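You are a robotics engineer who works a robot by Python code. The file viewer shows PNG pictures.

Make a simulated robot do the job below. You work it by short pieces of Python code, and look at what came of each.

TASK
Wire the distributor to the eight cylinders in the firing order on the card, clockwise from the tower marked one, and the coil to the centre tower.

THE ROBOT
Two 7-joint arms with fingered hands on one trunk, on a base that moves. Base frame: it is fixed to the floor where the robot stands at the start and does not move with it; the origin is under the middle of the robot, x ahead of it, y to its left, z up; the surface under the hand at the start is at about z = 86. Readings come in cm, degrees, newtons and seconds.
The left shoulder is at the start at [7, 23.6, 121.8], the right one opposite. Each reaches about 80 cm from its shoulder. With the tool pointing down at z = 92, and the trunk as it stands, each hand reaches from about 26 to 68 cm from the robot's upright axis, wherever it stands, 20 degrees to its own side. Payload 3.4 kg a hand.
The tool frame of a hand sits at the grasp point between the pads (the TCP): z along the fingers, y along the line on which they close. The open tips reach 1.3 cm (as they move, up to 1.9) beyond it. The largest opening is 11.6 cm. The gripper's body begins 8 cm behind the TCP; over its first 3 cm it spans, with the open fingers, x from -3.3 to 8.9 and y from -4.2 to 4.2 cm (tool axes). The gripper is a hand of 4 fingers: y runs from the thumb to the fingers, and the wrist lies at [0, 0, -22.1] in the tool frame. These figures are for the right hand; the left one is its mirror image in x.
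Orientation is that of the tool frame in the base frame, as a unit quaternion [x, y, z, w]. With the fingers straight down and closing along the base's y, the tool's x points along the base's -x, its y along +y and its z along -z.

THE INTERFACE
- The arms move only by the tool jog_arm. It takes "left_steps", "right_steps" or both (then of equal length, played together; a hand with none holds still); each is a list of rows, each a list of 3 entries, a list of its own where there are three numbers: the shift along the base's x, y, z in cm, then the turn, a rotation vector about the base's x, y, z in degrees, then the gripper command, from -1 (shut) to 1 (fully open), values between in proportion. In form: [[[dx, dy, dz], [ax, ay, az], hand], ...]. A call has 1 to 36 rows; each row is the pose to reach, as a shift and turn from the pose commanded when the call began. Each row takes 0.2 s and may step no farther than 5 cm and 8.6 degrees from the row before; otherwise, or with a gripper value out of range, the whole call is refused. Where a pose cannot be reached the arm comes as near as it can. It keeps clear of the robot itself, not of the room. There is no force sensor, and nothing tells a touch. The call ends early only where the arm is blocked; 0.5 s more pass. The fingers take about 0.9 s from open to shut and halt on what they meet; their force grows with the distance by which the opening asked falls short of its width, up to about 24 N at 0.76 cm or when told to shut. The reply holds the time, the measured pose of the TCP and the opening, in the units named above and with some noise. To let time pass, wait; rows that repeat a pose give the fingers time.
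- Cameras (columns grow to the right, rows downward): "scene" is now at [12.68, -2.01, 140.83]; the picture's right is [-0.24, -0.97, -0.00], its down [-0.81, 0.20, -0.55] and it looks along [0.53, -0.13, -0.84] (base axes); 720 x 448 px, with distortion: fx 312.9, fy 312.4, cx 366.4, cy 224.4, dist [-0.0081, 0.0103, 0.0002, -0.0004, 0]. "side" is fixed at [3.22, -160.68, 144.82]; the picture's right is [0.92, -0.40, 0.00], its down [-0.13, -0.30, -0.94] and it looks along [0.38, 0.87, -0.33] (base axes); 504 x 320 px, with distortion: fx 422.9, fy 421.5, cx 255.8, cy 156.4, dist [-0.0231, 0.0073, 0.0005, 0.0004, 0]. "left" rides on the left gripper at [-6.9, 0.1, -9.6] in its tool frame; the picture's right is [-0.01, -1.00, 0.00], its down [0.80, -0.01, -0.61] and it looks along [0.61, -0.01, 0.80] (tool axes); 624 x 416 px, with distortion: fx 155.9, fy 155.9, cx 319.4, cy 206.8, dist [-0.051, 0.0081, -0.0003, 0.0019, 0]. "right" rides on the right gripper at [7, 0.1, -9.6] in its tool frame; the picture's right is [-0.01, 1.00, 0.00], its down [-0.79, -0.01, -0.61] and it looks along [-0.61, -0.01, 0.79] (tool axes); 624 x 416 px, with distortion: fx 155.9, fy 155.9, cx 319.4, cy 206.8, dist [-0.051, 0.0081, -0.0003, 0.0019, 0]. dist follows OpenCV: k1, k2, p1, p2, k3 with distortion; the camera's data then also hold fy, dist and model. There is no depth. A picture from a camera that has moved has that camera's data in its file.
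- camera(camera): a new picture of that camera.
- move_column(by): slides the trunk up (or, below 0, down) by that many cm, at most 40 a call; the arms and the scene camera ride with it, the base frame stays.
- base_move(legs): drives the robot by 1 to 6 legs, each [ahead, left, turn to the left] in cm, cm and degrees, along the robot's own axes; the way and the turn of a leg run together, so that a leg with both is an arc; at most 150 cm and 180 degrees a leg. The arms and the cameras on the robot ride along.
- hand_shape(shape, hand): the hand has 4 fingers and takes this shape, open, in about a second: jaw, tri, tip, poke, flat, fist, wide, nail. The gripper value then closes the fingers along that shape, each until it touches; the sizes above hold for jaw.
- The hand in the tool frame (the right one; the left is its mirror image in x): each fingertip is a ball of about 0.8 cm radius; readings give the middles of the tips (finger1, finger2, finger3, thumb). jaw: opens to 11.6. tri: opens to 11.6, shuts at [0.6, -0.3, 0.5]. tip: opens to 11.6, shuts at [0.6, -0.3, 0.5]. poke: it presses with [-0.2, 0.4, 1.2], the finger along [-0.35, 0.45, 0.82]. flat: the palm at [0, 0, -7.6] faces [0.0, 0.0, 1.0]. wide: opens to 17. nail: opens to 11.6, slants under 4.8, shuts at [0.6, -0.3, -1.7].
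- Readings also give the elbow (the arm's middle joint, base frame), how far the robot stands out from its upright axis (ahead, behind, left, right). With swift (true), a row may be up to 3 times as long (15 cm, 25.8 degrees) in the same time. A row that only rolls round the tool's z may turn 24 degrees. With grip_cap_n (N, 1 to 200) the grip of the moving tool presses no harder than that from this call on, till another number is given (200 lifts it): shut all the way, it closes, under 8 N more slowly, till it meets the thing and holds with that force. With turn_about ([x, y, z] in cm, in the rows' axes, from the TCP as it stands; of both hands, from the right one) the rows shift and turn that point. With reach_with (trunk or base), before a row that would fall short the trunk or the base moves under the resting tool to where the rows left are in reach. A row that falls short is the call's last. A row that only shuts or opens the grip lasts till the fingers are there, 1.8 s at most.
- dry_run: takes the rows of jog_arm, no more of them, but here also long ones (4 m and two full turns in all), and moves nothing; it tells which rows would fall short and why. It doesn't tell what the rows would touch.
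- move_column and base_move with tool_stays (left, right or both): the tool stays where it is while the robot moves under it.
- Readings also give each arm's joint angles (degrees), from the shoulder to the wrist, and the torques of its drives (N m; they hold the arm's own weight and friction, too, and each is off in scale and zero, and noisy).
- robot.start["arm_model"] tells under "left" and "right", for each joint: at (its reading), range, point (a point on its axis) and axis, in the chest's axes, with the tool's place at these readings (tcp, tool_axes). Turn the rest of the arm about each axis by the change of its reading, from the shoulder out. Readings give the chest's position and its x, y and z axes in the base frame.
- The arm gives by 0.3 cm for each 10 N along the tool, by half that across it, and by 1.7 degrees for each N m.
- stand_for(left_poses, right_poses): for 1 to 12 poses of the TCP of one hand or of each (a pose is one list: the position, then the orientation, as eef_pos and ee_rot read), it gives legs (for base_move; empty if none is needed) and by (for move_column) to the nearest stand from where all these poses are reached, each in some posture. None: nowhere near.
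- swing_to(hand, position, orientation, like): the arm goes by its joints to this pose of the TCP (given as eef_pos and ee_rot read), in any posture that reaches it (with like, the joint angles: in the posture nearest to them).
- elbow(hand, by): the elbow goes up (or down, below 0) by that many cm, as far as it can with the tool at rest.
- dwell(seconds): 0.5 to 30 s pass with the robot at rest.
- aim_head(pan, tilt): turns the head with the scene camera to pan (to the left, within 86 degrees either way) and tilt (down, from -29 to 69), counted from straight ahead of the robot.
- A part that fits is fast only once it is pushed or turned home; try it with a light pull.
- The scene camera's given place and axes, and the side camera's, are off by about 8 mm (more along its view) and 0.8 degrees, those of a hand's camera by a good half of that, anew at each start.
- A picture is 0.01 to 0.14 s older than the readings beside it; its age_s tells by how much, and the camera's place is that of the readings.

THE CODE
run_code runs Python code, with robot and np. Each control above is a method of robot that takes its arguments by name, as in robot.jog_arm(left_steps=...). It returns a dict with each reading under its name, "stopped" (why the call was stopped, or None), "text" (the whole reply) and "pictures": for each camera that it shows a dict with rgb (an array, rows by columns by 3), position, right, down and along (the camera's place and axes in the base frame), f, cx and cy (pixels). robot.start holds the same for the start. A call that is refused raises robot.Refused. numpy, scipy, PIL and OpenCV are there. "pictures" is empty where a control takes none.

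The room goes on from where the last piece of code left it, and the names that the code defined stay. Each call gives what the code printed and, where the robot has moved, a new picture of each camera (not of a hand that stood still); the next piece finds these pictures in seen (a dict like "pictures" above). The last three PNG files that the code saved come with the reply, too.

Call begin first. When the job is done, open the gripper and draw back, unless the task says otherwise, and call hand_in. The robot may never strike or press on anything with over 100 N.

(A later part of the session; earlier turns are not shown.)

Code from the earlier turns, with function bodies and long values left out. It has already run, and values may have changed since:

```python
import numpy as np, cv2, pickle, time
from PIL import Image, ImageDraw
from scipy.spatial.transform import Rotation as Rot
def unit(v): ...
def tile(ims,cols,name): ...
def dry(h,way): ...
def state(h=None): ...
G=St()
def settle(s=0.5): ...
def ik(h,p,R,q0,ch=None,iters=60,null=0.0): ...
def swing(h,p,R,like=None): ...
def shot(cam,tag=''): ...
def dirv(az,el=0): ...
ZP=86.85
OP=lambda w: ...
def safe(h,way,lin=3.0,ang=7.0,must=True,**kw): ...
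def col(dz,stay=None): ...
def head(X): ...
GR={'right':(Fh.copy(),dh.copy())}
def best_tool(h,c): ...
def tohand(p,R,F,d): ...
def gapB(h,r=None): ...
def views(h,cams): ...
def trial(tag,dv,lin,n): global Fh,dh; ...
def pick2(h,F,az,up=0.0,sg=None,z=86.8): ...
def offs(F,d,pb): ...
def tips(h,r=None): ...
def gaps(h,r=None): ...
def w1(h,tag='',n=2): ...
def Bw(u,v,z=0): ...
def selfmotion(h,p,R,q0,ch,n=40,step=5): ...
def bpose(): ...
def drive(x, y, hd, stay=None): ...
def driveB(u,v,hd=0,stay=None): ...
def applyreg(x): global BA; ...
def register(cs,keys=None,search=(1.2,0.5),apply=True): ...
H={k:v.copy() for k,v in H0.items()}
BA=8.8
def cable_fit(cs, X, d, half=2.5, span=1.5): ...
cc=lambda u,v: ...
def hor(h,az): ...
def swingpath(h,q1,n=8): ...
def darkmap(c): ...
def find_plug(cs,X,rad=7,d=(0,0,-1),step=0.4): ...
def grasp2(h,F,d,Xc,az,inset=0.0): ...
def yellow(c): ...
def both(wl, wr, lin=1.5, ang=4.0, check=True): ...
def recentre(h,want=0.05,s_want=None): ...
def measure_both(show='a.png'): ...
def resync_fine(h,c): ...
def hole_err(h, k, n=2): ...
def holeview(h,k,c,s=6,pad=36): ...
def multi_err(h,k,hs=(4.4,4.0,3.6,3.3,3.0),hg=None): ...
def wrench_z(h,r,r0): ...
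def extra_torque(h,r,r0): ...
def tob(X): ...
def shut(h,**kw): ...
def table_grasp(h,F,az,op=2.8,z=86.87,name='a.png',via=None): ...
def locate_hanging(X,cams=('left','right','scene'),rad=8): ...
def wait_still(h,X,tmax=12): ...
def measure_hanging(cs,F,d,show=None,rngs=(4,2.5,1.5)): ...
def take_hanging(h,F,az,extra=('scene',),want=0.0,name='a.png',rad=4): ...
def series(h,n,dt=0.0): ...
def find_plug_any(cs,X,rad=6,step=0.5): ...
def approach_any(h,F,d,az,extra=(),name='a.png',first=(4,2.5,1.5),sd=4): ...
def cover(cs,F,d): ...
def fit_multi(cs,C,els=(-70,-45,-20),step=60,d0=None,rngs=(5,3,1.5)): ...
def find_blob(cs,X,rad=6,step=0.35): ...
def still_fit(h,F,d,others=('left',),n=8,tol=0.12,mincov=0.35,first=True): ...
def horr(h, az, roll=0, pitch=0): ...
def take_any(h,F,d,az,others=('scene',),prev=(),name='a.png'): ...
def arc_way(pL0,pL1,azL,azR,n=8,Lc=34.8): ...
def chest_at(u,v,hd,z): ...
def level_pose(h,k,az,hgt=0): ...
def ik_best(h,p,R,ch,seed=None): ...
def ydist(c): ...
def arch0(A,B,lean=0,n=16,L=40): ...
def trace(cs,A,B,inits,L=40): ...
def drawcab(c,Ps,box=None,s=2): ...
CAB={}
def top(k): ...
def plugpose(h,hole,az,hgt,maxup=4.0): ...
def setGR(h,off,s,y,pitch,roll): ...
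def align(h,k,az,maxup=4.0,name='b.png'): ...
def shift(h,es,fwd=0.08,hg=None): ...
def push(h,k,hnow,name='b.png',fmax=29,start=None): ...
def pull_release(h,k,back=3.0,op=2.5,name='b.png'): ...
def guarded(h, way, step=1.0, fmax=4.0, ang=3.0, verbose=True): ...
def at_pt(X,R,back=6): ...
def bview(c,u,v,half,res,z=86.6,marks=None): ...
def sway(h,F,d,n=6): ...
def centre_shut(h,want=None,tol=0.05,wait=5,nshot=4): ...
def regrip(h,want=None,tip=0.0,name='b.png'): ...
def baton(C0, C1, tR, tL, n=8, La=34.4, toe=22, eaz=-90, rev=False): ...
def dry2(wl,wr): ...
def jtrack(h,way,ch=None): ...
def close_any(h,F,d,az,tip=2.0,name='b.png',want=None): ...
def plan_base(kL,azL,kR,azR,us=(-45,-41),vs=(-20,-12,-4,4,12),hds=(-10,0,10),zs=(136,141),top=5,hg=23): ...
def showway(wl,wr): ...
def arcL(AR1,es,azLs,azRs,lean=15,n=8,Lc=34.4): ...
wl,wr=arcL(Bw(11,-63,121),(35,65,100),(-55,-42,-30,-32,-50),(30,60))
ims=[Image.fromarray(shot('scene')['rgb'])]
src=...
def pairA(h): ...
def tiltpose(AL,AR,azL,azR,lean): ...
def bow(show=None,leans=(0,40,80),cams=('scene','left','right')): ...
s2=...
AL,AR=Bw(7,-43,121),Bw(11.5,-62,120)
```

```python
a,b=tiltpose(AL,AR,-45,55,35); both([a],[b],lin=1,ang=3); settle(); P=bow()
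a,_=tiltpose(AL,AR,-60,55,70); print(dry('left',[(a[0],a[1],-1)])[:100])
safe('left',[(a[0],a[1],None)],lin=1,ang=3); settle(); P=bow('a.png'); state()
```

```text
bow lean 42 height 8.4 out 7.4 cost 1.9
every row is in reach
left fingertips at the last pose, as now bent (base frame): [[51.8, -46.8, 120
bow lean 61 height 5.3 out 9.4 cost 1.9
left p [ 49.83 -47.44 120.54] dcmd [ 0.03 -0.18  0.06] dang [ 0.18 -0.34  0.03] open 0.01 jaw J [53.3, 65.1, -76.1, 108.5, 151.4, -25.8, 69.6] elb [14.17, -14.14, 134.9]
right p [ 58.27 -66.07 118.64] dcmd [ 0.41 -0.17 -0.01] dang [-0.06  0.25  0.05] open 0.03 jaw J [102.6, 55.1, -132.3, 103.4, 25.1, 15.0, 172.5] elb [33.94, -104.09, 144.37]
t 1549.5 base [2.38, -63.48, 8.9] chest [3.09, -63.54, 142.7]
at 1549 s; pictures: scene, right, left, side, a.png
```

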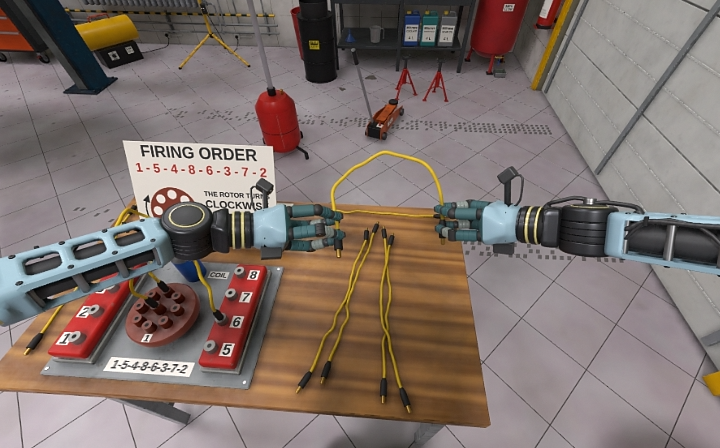

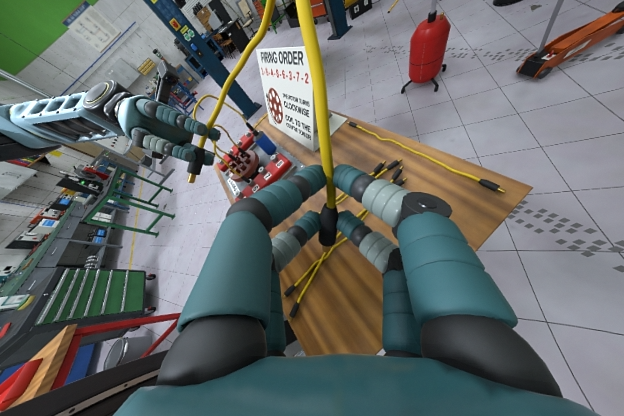

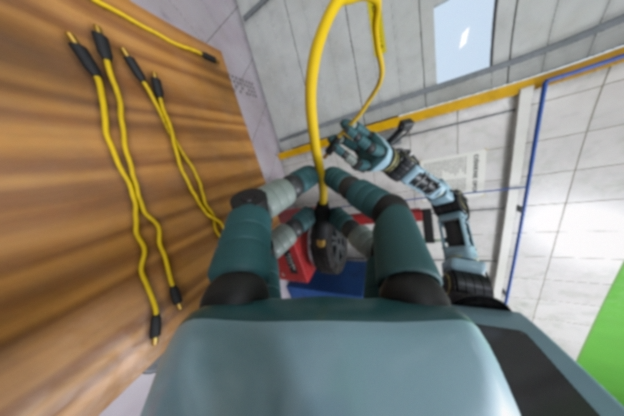

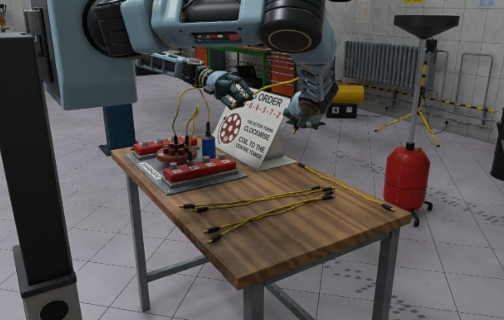

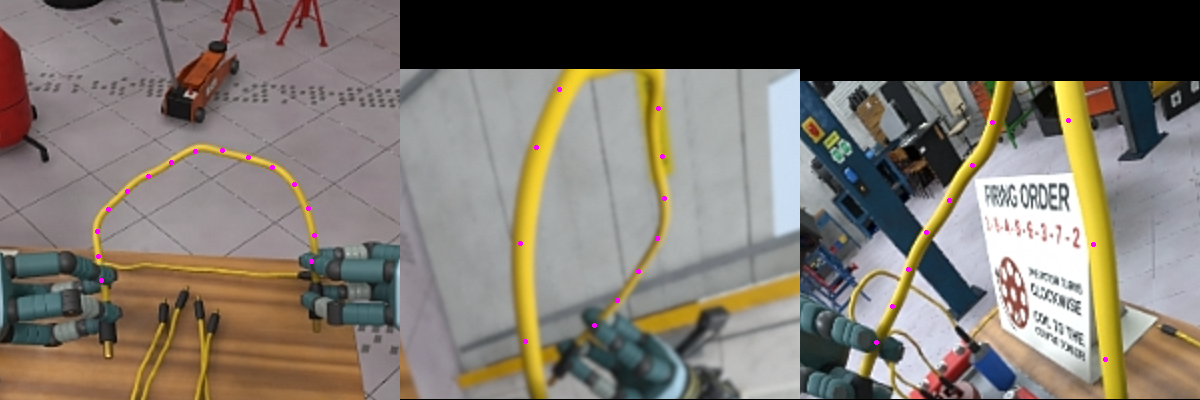

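```python
src='''
def frame_map(u,v,hd):
    # maps a pose wanted after driving to (u,v,hd) into the pose to hold now
    b,h0=bpose(); X=Bw(u,v); Q=Rot.from_euler('z',h0-(BA+hd),degrees=True)
    return lambda w:(b+Q.apply(w[0]-X),Q*w[1])
'''
open('lib42.py','w').write(src); exec(src)
fm=frame_map(-45,-10,10)
AL,AR=Bw(6,6,127),Bw(14.5,-13.5,126)
a,_=tiltpose(AL,AR,-45,68,65); _,b=tiltpose(AL,AR,-45,68,33)
print(dry2([fm(a)],[fm(b)]))
both([fm(a)],[fm(b)],lin=1.0,ang=3); state()
driveB(-45,-10,10); head(H['T0']+[3,0,6]); settle(); state(); print(tob(pairA('left')),tob(pairA('right'))); P=bow()
```

```text
right hand would fall short: row 1 (row 1: joint 3, 7 at its end (1 is at the shoulder); short by 1.0 cm and 0.0 degrees; another posture of the arm reaches the last pose; with reach_with the robot looks for a place from which the rows are in reach)
left 
NOT REACHABLE: right hand would fall short: row 1 (row 1: joint 3, 7 at its end (1 is at the shoulder); short by 1.0 cm and 0.0 degrees; another posture of the arm reaches the last pose; with reach_with the robot looks for a place from which the rows are in reach)
left fingertips at the last pose, as now bent (base frame): [[53.9, -48.2, 126.2], [50.6, -49.3, 124.6], [50.1, -50.5, 126.6], [53.4, -49.1, 127.7]]
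right fingertips at the last pose, as now bent (base frame): [[62.9, -68.7, 125.6], [61.2, -69.7, 122
Traceback (most recent call last):
  File "code167", line 12, in <module>
    both([fm(a)],[fm(b)],lin=1.0,ang=3); state()
    ~~~~^^^^^^^^^^^^^^^^^^^^^^^^^^^^^^^
  File "code57", line 15, in both
    if not t.startswith('every row'): print('NOT REACHABLE:',t[:500]); raise RuntimeError('not reachable')
                                                                       ^^^^^^^^^^^^^^^^^^^^^^^^^^^^^^^^^^^
RuntimeError: not reachable
at 1549 s; pictures: scene, side
```

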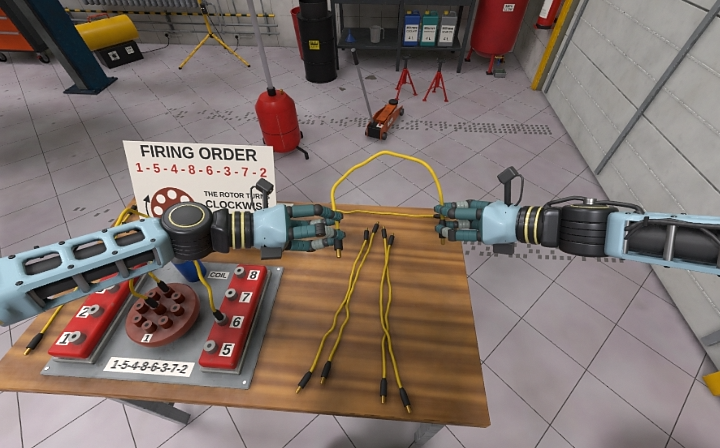

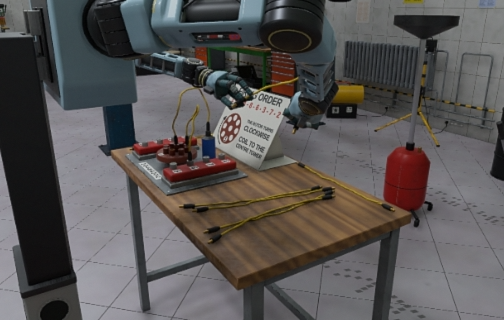

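```python
AL,AR=Bw(6,6,127),Bw(14.5,-13.5,121)
a,_=tiltpose(AL,AR,-45,68,65); _,b=tiltpose(AL,AR,-45,68,28)
both([fm(a)],[fm(b)],lin=1.0,ang=3); state()
driveB(-45,-10,10); head(H['T0']+[3,0,6]); settle(); state(); print(tob(pairA('left')),tob(pairA('right'))); P=bow(); print(np.array([tob(x) for x in P]).round().astype(int).tolist())
```

```text
left p [ 51.76 -48.85 126.51] dcmd [-0.09 -0.11  0.15] dang [-0.12 -0.15  0.12] open 0.01 jaw J [70.8, 64.8, -84.3, 113.8, 131.4, -20.5, 95.5] elb [15.69, -13.95, 138.25]
right p [ 61.01 -69.08 119.51] dcmd [ 0.18 -0.19  0.03] dang [ 0.08  0.28 -0.03] open 0.03 jaw J [97.7, 56.8, -128.7, 94.1, 24.1, 26.9, 167.0] elb [33.72, -104.67, 143.18]
t 1551.8 base [2.38, -63.48, 8.9] chest [3.11, -63.56, 142.75]
resync left [-0.37  0.28  0.08]
left p [ 41.29   0.77 126.52] dcmd [-0.02 -0.5   0.08] dang [ 0.22 -0.06 -0.16] open 0.01 jaw J [70.9, 64.9, -84.4, 113.9, 131.2, -20.6, 95.7] elb [-0.55, 28.99, 138.29]
right p [ 54.01 -17.56 119.56] dcmd [-0.05 -0.28  0.08] dang [-0.06  0.26 -0.06] open 0.03 jaw J [97.6, 56.7, -128.6, 94.0, 24.2, 26.9, 167.0] elb [32.9, -57.39, 143.2]
t 1561.8 base [-4.43, -22.22, 19.0] chest [-4.08, -22.15, 142.85]
[  5.97   6.6  127.09] [ 14.87 -13.21 121.  ]
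bow lean 52 height 5.9 out 7.6 cost 2.3
[[6, 7, 127], [8, 7, 128], [11, 8, 129], [13, 7, 129], [15, 5, 130], [16, 3, 130], [18, 1, 130], [18, -1, 131], [19, -4, 130], [18, -6, 129], [18, -9, 129], [17, -11, 128], [16, -12, 126], [15, -13, 123], [15, -13, 121]]
at 1562 s; pictures: scene, right, left, side
```

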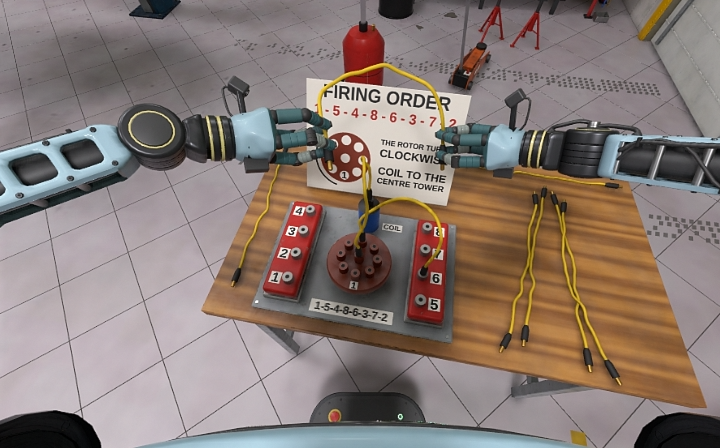

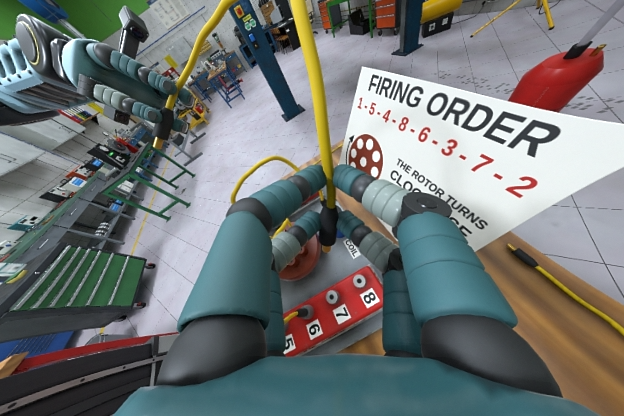

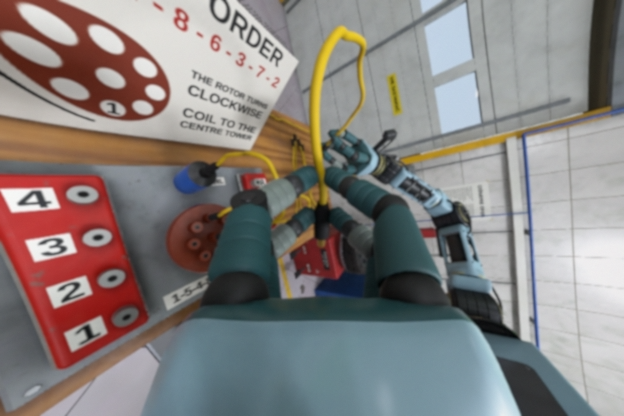

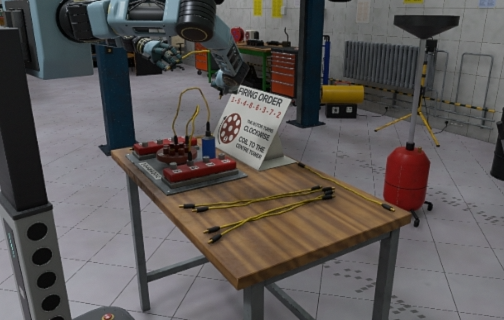

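```python
col(-6)
AL,AR=Bw(6,6,106),Bw(14,-14.5,105.5)
a1,_=tiltpose(AL,AR,-45,70,62); _,b1=tiltpose(AL,AR,-45,70,30)
a2=plugpose('left',H['T4']+Bw(0.3,0.8,0)-Bw(0,0,0),-42,5,0); b2=plugpose('right',H['c8'],72,5,1)
print(dry2([a1,a2,plugpose('left',H['T4'],-42,0,0)],[b1,b2,plugpose('right',H['c8'],72,0,1)]))
both([a1],[b1],lin=1.2,ang=3); settle(); state(); P=bow('a.png'); print(np.array([tob(x) for x in P]).round().astype(int).tolist())
```

```text
every row is in reach
left 
left p [ 41.46   0.3  105.21] dcmd [ 0.03 -0.47 -0.07] dang [-0.02  0.2   0.26] open 0.01 jaw J [42.5, 53.0, -72.5, 97.3, 136.4, -21.3, 65.5] elb [0.34, 25.86, 123.67]
right p [ 53.4  -18.98 104.06] dcmd [ 0.05 -0.29  0.05] dang [-0.16  0.38 -0.17] open 0.03 jaw J [79.1, 51.1, -122.9, 79.9, 28.5, 36.0, 157.6] elb [33.64, -54.82, 131.57]
t 1566.6 base [-4.43, -22.23, 19.0] chest [-4.02, -22.18, 136.9]
bow lean 53 height 5.9 out 7.9 cost 1.5
[[6, 6, 106], [8, 7, 107], [10, 7, 108], [13, 6, 109], [15, 5, 110], [16, 3, 110], [17, 1, 111], [18, -2, 112], [18, -4, 112], [18, -7, 112], [18, -9, 112], [17, -11, 112], [16, -13, 110], [15, -14, 108], [14, -14, 106]]
at 1567 s; pictures: scene, right, left, side, a.png
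```

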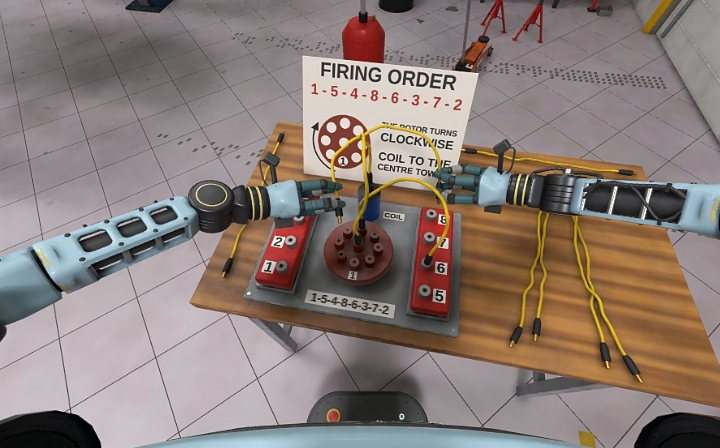

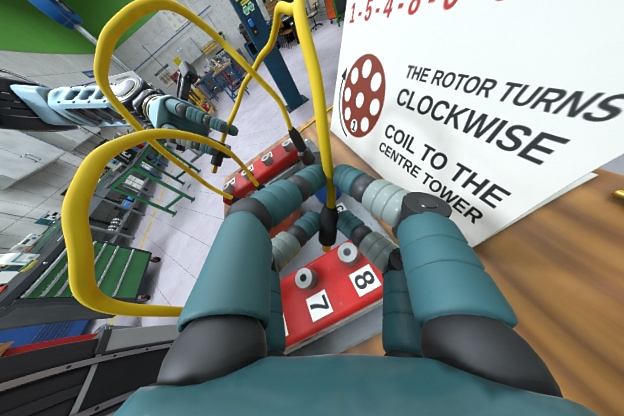

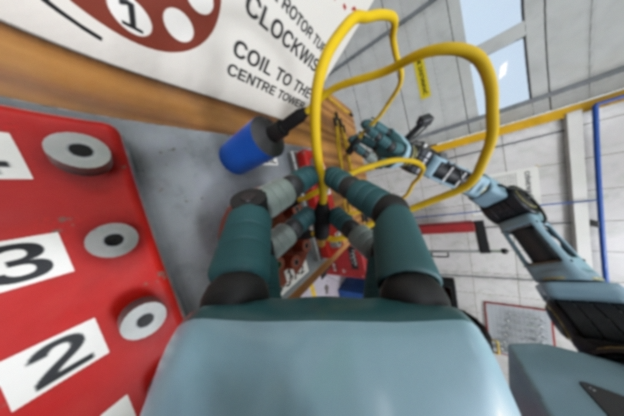

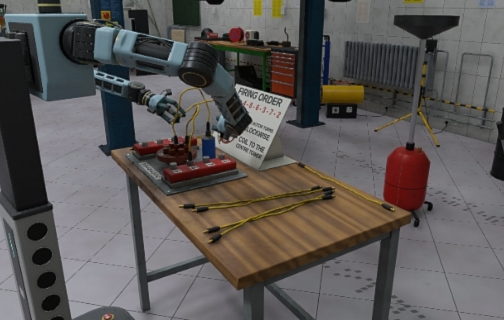

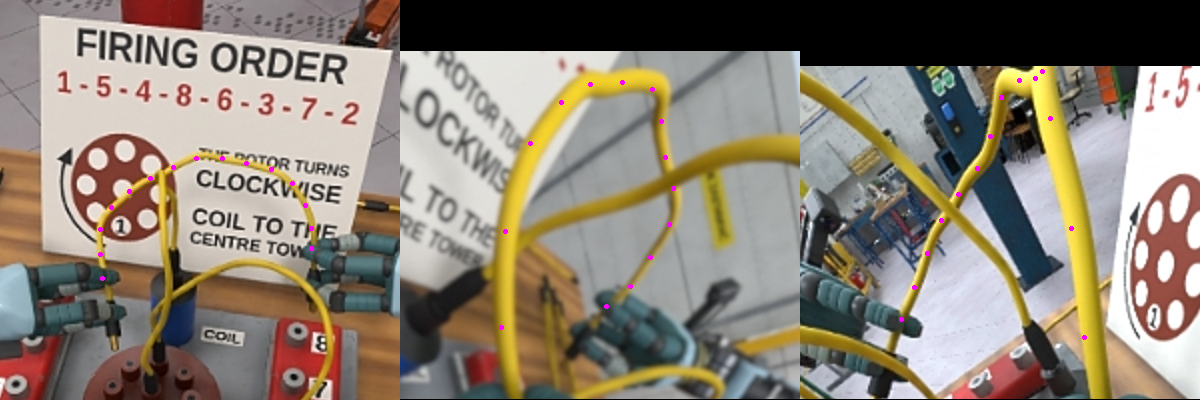

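```python
GRm=dict(GR)
setGR('right',-0.01,2.12,0.07,-92.3,-2.1); setGR('left',-0.2,2.12,-0.13,94.5,0.6)
safe('right',[(*plugpose('right',H['c8'],72,4.6,1),None)],lin=0.8,ang=3); settle()
g0=GR['right']; w1('right'); GR['right']=g0
es,em,dz,c=align('right','c8',72,1); holeview('right','c8',c).save('b.png'); print(es,em,dz)
```

```text
right off -0.01 s 2.12 y 0.07 pitch -92.3 roll -2.1 tip [-5.36 -0.06  0.33]
left off -0.20 s 2.12 y -0.13 pitch 94.5 roll 0.6 tip [ 5.34 -0.09  0.01]
 1570.0 off 0.09 s 2.18 y 0.09 pitch -93.8 roll -2.6 tip [-5.42 -0.07  0.34] (2.49, 1.74) 0.07
  right c8 fwd/left seen [-0.09 -0.08] sd [0.03 0.01] 5 map [ 0.03 -0.05] sd [0.08 0.04] dz 0.03
[ 0.07 -0.1 ] [0.05 0.02] 0.02565152542591358
at 1573 s; pictures: scene, right, side, b.png
```

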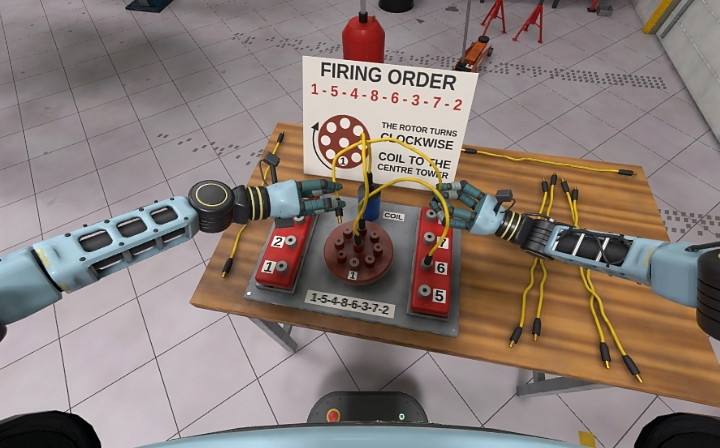

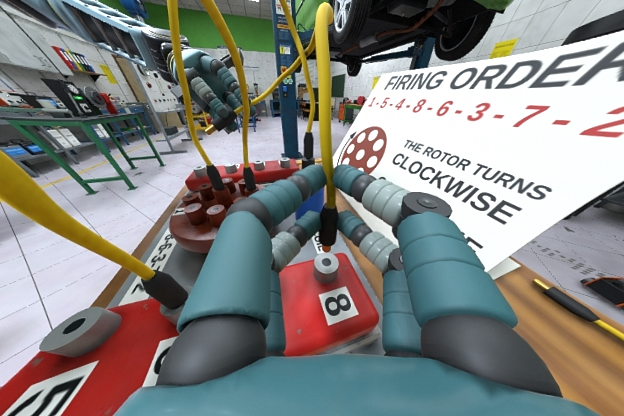

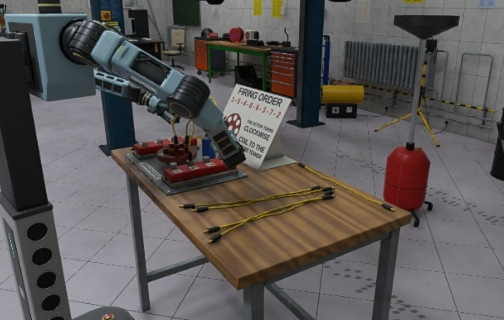

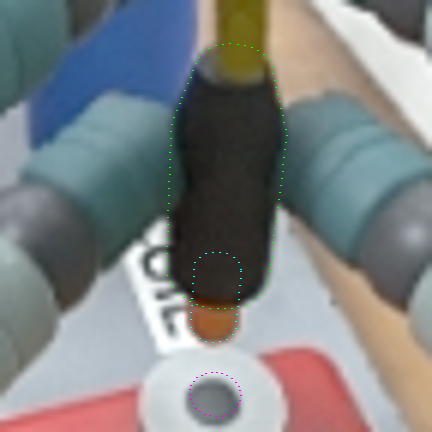

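```python
shift('right',es,0.06)
ok=push('right','c8',3.0+dz); print(ok,gaps('right'))
if ok and pull_release('right','c8',name='a.png'):
    p,R=G.cmd['right']; safe('right',[(p-R.apply([0,0,6])+[0,0,1],None,None)],lin=1)
    a2=plugpose('left',H['T4']+Bw(0.3,0.8,0)-Bw(0,0,0),-42,4.0,0)
    safe('left',[(*a2,None)],lin=0.8,ang=3); settle(); g0=GR['left']; w1('left'); GR['left']=g0; state('left')
```

```text
1.30:h1.31 F[0, 0, 0] | 1.05:h1.13 F[0, 0, 0] | 0.80:h0.88 F[0, 0, 2] | 0.50:h0.81 F[0, 0, 5] | 0.20:h0.45 F[0, -1, 6] | 0.00:h0.38 F[0, 0, 8] | -0.15:h0.30 F[0, 0, 10] | -0.25:h0.30 F[1, 0, 12] | -0.35:h0.27 F[0, 0, 12] | -0.45:h0.16 F[0, 0, 14] | -0.55:h0.14 F[0, 0, 15] | -0.65:h-0.15 F[-1, 0, 12] | -0.75:h-0.17 F[0, 0, 12] | -0.85:h-0.18 F[0, -1, 13] CLICK at 15 N
True (2.49, 1.74)
pull -0.45:h-0.21 F7.6 | -0.25:h-0.17 F1.9 | -0.10:h-0.17 F-1.4 | 0.03:h-0.23 F-6.1
seated plug minus socket [ 0.01 -0.1  -0.07] [-101.  -90.]
 1596.9 off -0.10 s 2.21 y -0.16 pitch 94.7 roll 0.5 tip [ 5.44 -0.12  0.09] (2.37, 1.75) 0.06
left p [ 40.91  -1.34 102.91] dcmd [-0.08 -0.29 -0.03] dang [-0.1   0.19  0.25] open 0.01 jaw J [-2.5, 23.6, -24.9, 91.8, 129.2, -29.7, -20.7] elb [-7.02, 12.15, 111.19]
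t 1596.9 base [-4.43, -22.23, 19.0] chest [-4.05, -22.26, 136.72]
at 1597 s; pictures: scene, right, left, side, b.png, a.png
```

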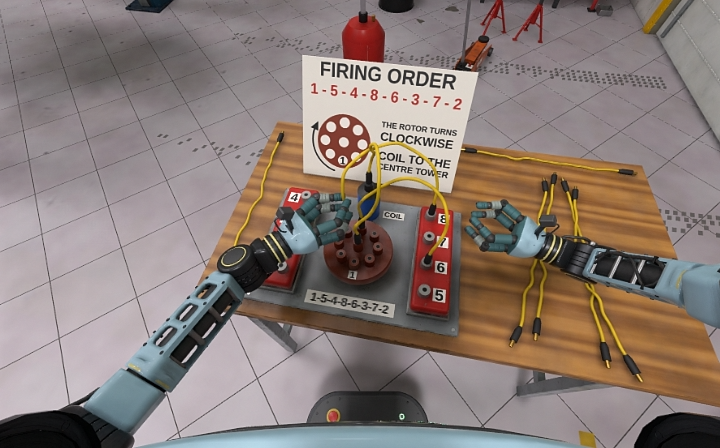

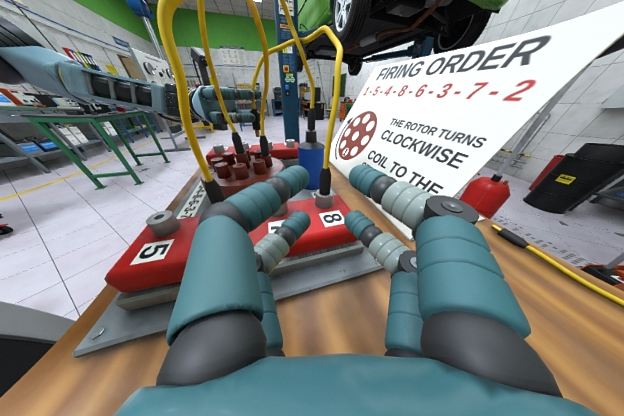

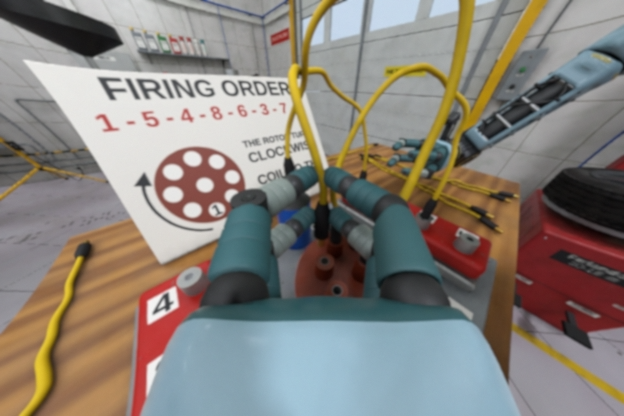

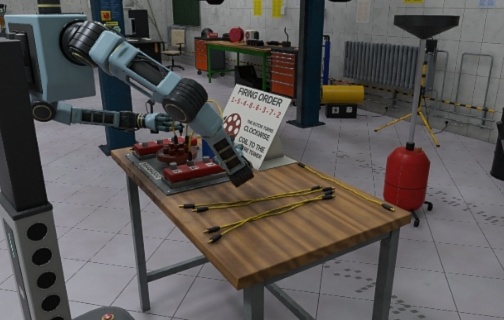

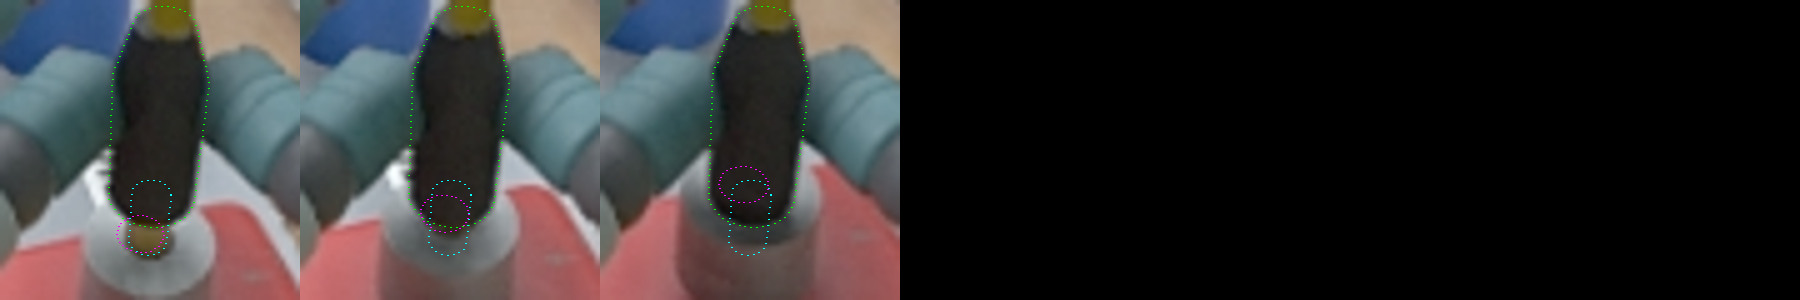

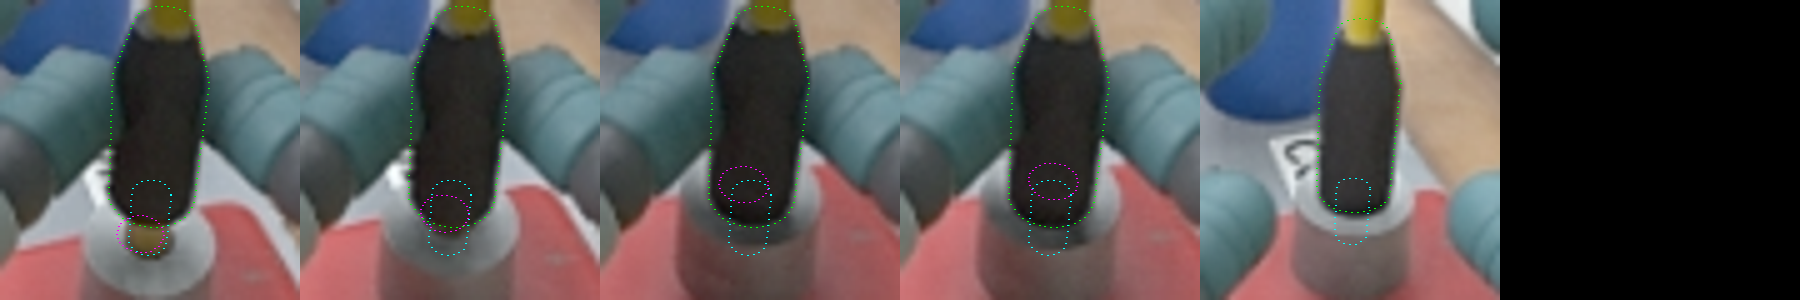

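```python
es,em,dz,c=align('left','T4',-42,0); holeview('left','T4',c).save('a.png'); print(es,em,dz)
if es is not None and np.linalg.norm(es)<0.5:
    shift('left',es,0.08)
    ok=push('left','T4',3.0+dz); print(ok,gaps('left'))
    if ok: pull_release('left','T4',op=2.1)
```

```text
left T4 fwd/left seen [-0.23 -0.13] sd [0.03 0.03] 5 map [-0.05 -0.01] sd [0.06 0.03] dz 0.14
[-0.26  0.01] [-0.05  0.02] 0.1353344036033371
1.30:h1.20 F[-2, 1, 1] | 1.05:h0.96 F[1, -1, 1] | 0.80:h0.86 F[-1, 1, 4] | 0.50:h0.67 F[-2, 2, 9] | 0.20:h0.46 F[-1, 1, 10] | 0.00:h0.45 F[-3, 1, 15] | -0.15:h0.35 F[-3, 1, 18] | -0.25:h0.34 F[-3, 1, 18] | -0.35:h0.24 F[-1, 2, 19] | -0.45:h0.19 F[-2, 2, 21] | -0.55:h0.21 F[-2, 2, 21] | -0.65:h-0.25 F[-1, 1, 16] | -0.75:h-0.27 F[-2, 2, 18] CLICK at 21 N
True (2.37, 1.75)
pull -0.45:h-0.25 F12.3 | -0.25:h-0.21 F6.3 | -0.10:h-0.15 F3.2 | 0.03:h-0.05 F-3.0 | 0.15:h-0.04 F-5.9
seated plug minus socket [-0.15 -0.15 -0.12] [136. -86.]
at 1616 s; pictures: scene, left, side, a.png, b.png
```

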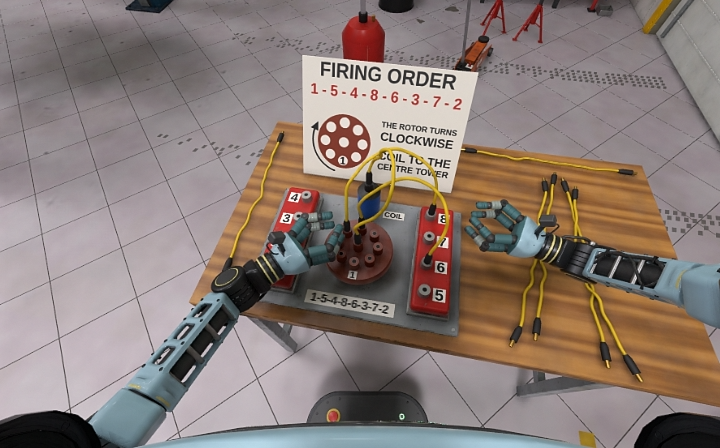

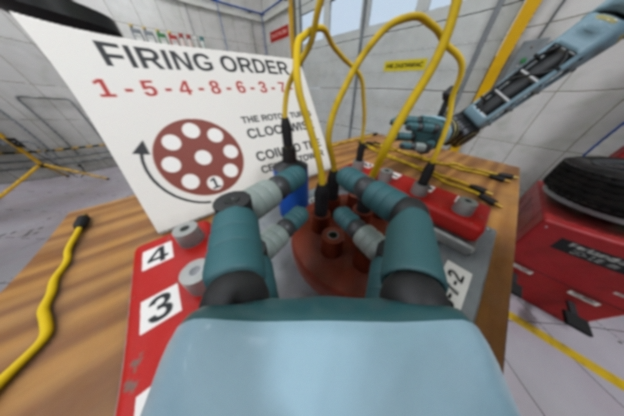

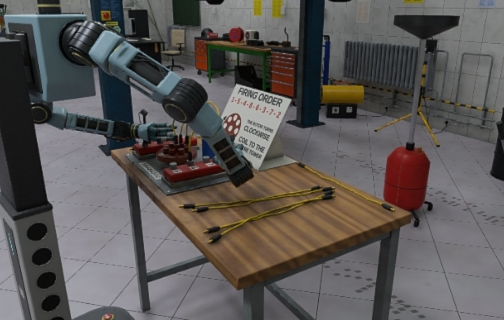

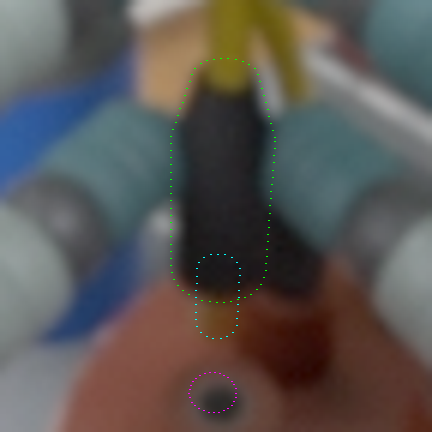

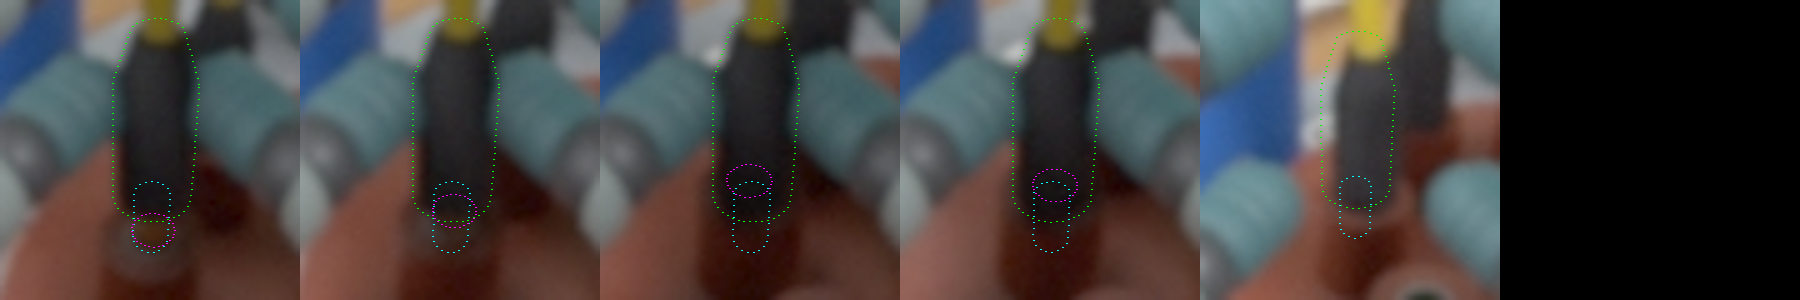

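```python
p,R=G.cmd['left']; z=R.apply([0,0,1])
safe('left',[(p-3*z+[0,0,1],None,None),(p-8*z+[0,0,6],None,None)],lin=1.5)
p,R=G.cmd['right']; safe('right',[(Bw(4,-34,106),hor('right',65),None)],lin=2); settle()
ENDS=dict(e=('T5','c6'),i=('T0','coil'),d=('T4','c8'),f=('c3','T6'),c=('c4','T3'),g=('T7','c7'),b=('T2','c5'),h=('c2','T8'),a=('c1','T1'))
src='''
def retrace(new=None,leans=(0,30),cams=('scene','left','right'),name='a.png',extra=()):
    cs=[shot(k) for k in cams]+list(extra)
    for n in list(CAB)+([new] if new and new not in CAB else []):
        a,b=ENDS[n]; ini=[CAB[n]] if n in CAB else [arch0(top(a),top(b),l) for l in leans]
        P,cost=trace(cs,top(a),top(b),ini); CAB[n]=P; print(n,'%.1f'%cost,' '.join('%d,%d,%d'%tuple(tob(x).round()) for x in P[1:-1]))
    tile([drawcab(c,list(CAB.values()),s=3) for c in cs],3,name)
'''
open('lib43.py','w').write(src); exec(src)
retrace('d',(30,50))
```

```text
e 3.1 5,0,101 5,0,103 6,-2,105 6,-3,107 7,-5,108 6,-7,110 6,-9,112 5,-11,112 4,-13,112 3,-15,111 1,-16,109 0,-17,107 0,-17,105 -1,-16,102 -1,-16,100
i 6.7 0,0,102 0,-1,104 1,0,106 1,1,108 0,2,111 0,2,113 2,1,115 4,-1,115 6,-2,115 8,-3,115 10,-3,114 11,-3,112 13,-2,109 13,-1,107 14,0,105
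d 5.2 4,3,101 5,3,103 7,3,105 8,2,107 9,1,109 10,-1,110 12,-2,111 13,-5,112 13,-7,111 13,-9,110 13,-11,109 12,-13,107 12,-14,105 12,-15,102 12,-15,100
at 1621 s; pictures: scene, right, left, side, a.png
```

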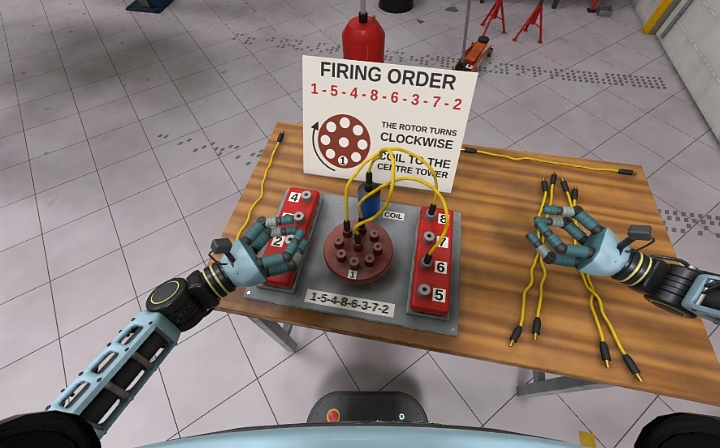

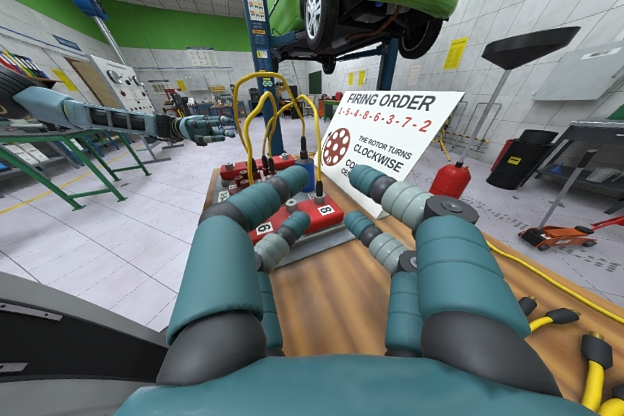

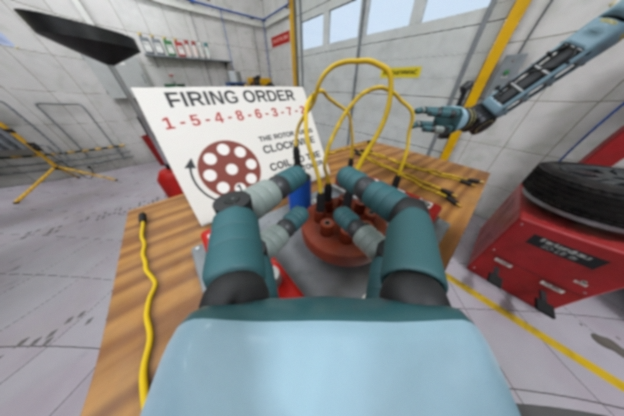

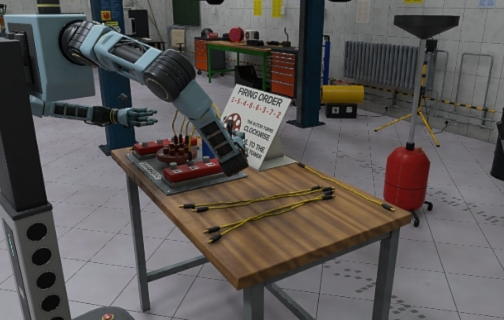

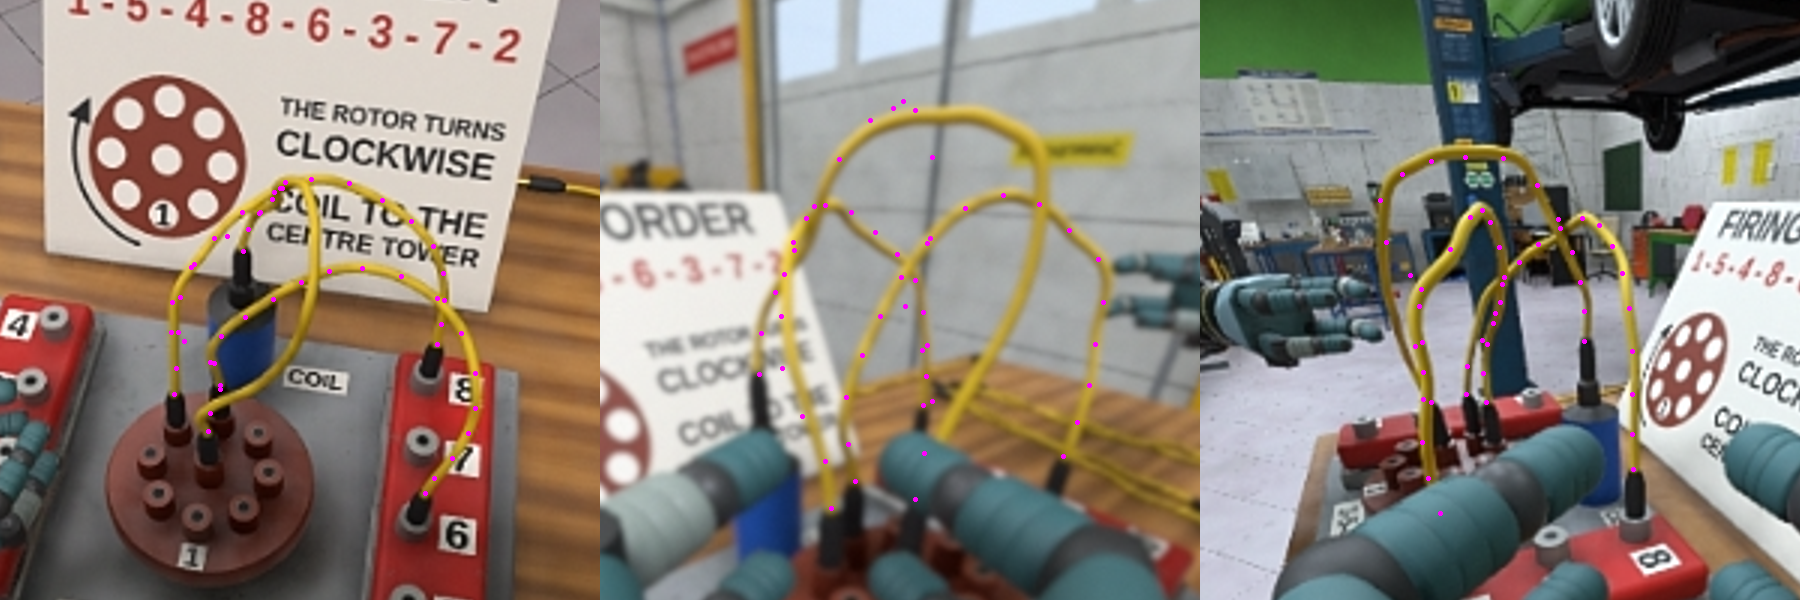

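```python
del CAB['i']; retrace('i',(-15,-30))
```

```text
e 3.0 5,0,101 5,0,103 6,-2,105 6,-3,107 6,-5,109 6,-7,110 6,-9,112 5,-11,112 4,-13,112 2,-15,111 1,-16,109 0,-17,107 0,-17,105 -1,-16,102 -1,-16,100
d 4.4 4,3,101 5,3,103 6,3,105 7,2,107 9,1,109 10,0,110 12,-2,111 13,-5,112 13,-7,111 13,-9,110 13,-11,109 12,-13,107 12,-14,105 12,-15,102 12,-15,100
i 3.9 0,0,102 0,-1,104 0,-3,106 -1,-4,108 -1,-5,110 0,-6,112 1,-6,114 4,-6,115 6,-5,115 8,-4,115 10,-3,114 11,-3,112 13,-2,109 13,-1,107 14,0,105
at 1621 s; pictures: a.png
```

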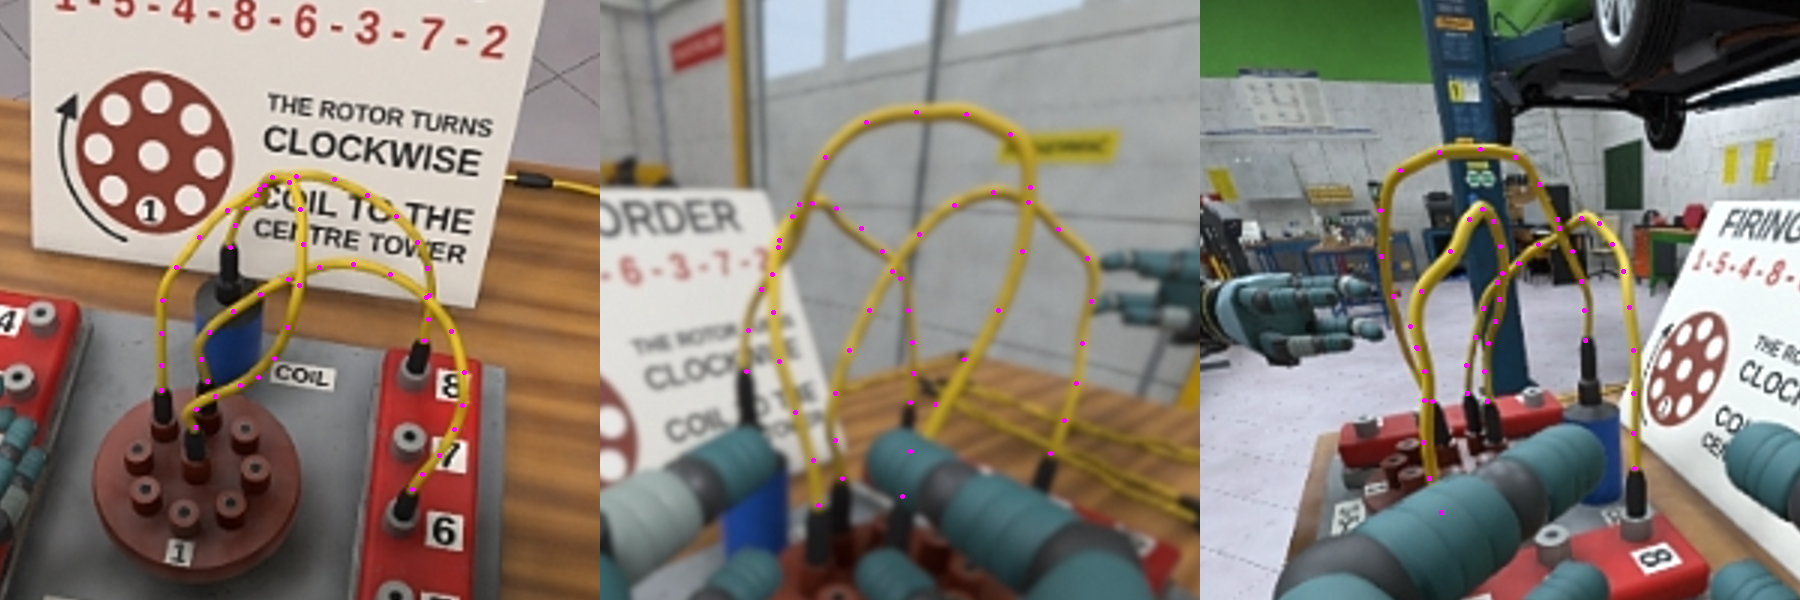

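```python
safe('left',[(Bw(-4,18,114),hor('left',-35),OP(3))],lin=2.5)
safe('right',[(Bw(4,-34,121),hor('right',50),OP(6))],lin=2.5)
col(5.5); state()
driveB(-44,28,0); head(Bw(8,28,100)); state(); print(tob(G.cmd['left'][0]),tob(G.cmd['right'][0]))
c=shot('scene'); bview(c,14,28,(14,32),0.07).save('a.png')
```

```text
left p [ 31.62  11.59 119.61] dcmd [ 0.15 -0.01  0.11] dang [ 0.13  0.22 -0.04] open 2.96 jaw J [-29.6, 44.3, 5.4, 119.5, 138.1, -28.7, -8.4] elb [-18.61, 18.4, 123.97]
right p [ 47.2  -38.65 126.52] dcmd [-0.13 -0.09  0.02] dang [-0.21 -0.12  0.28] open 5.96 jaw J [62.5, 107.1, -99.2, 120.0, 39.5, 41.3, 120.6] elb [13.81, -69.32, 144.38]
t 1625.3 base [-4.43, -22.23, 19.0] chest [-4.28, -22.21, 142.16]
left p [ 31.87  42.09 119.59] dcmd [0.27 0.07 0.09] dang [ 0.15  0.21 -0.11] open 2.96 jaw J [-29.7, 44.4, 5.5, 119.6, 138.1, -28.7, -8.3] elb [-15.98, 57.72, 123.95]
right p [ 38.43 -10.19 126.53] dcmd [ 0.1  -0.03  0.03] dang [-0.07 -0.03  0.25] open 5.96 jaw J [62.5, 107.1, -99.2, 120.1, 39.7, 41.4, 120.6] elb [0.32, -34.61, 144.28]
t 1629.6 base [-9.72, 15.08, 8.8] chest [-9.24, 15.17, 142.16]
[  0.79  48.04 119.5 ] [ -0.55  -4.55 126.5 ]
at 1630 s; pictures: scene, right, left, side, a.png
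```

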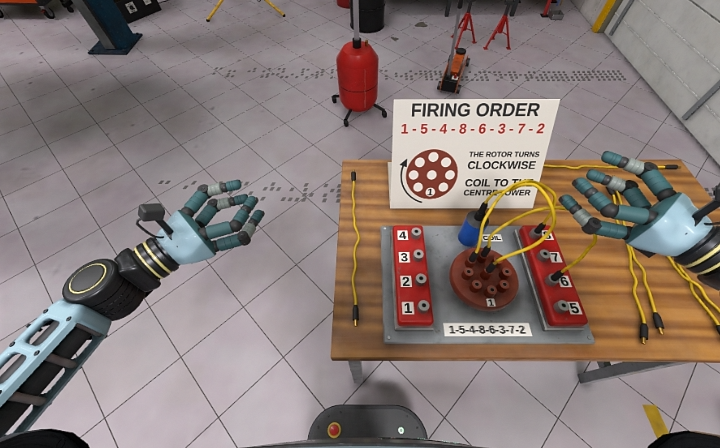

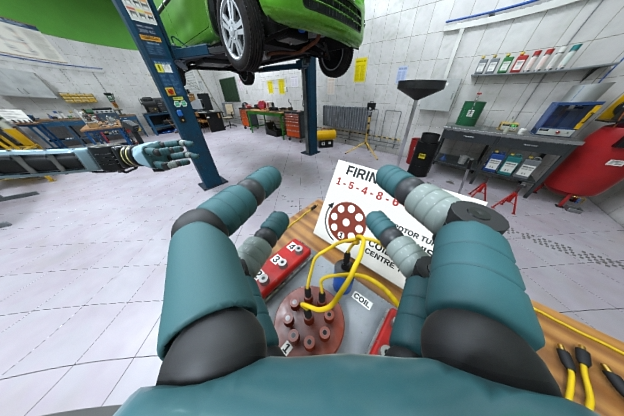

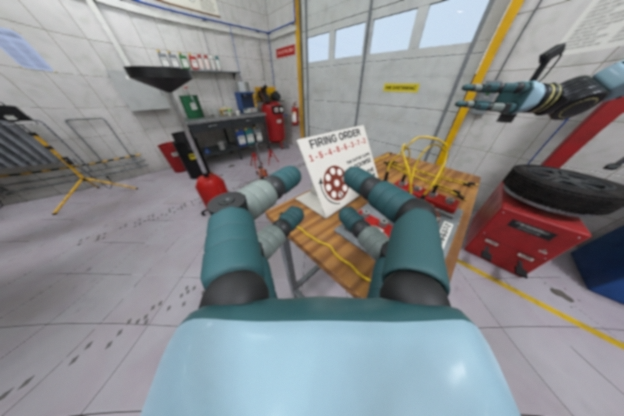

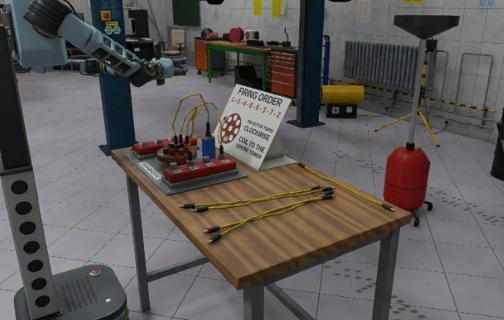

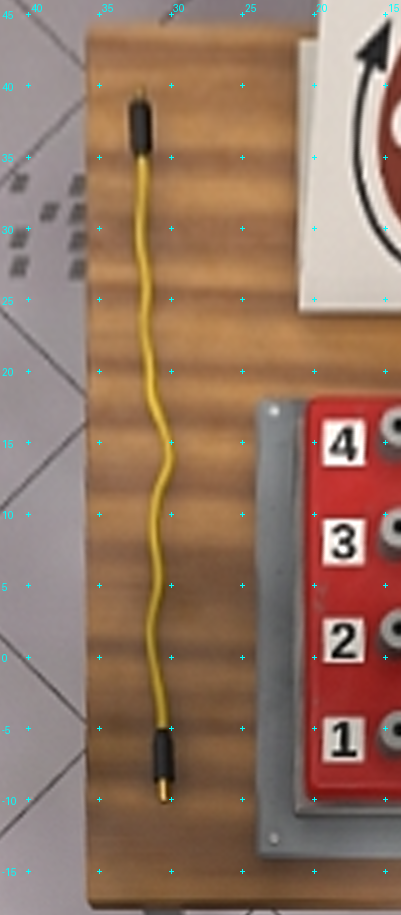

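```python
FL=Bw(-8.6,30.5,ZP); azl=BA+180
pv,Rv=pick2('left',Bw(-7,38,ZP),azl,up=24)
q,e=ik('left',pv,Rv,np.array([90,45,-95,113,-90,85,-20.]),null=0.3); print(q,e); sp=np.array([tob(x) for x in swingpath('left',q,8)]); print(sp)
if sp[:,2].min()>100 and sp[:,1].min()>22:
    swing('left',pv,Rv,like=q); state('left')
```

```text
[  85.24   37.52 -100.62  110.92  -98.44   78.87  -15.29] 5.526437096189588e-07
[[  1.03  48.21 119.58]
 [  6.14  45.1  119.12]
 [ 10.01  41.47 124.33]
 [  9.31  35.53 132.81]
 [  2.39  27.77 139.05]
 [ -7.98  21.3  137.64]
 [-15.21  20.15 127.96]
 [-13.51  26.34 116.08]
 [ -3.    38.   111.28]]
at 1630 s; pictures: none, as the robot has not moved
```

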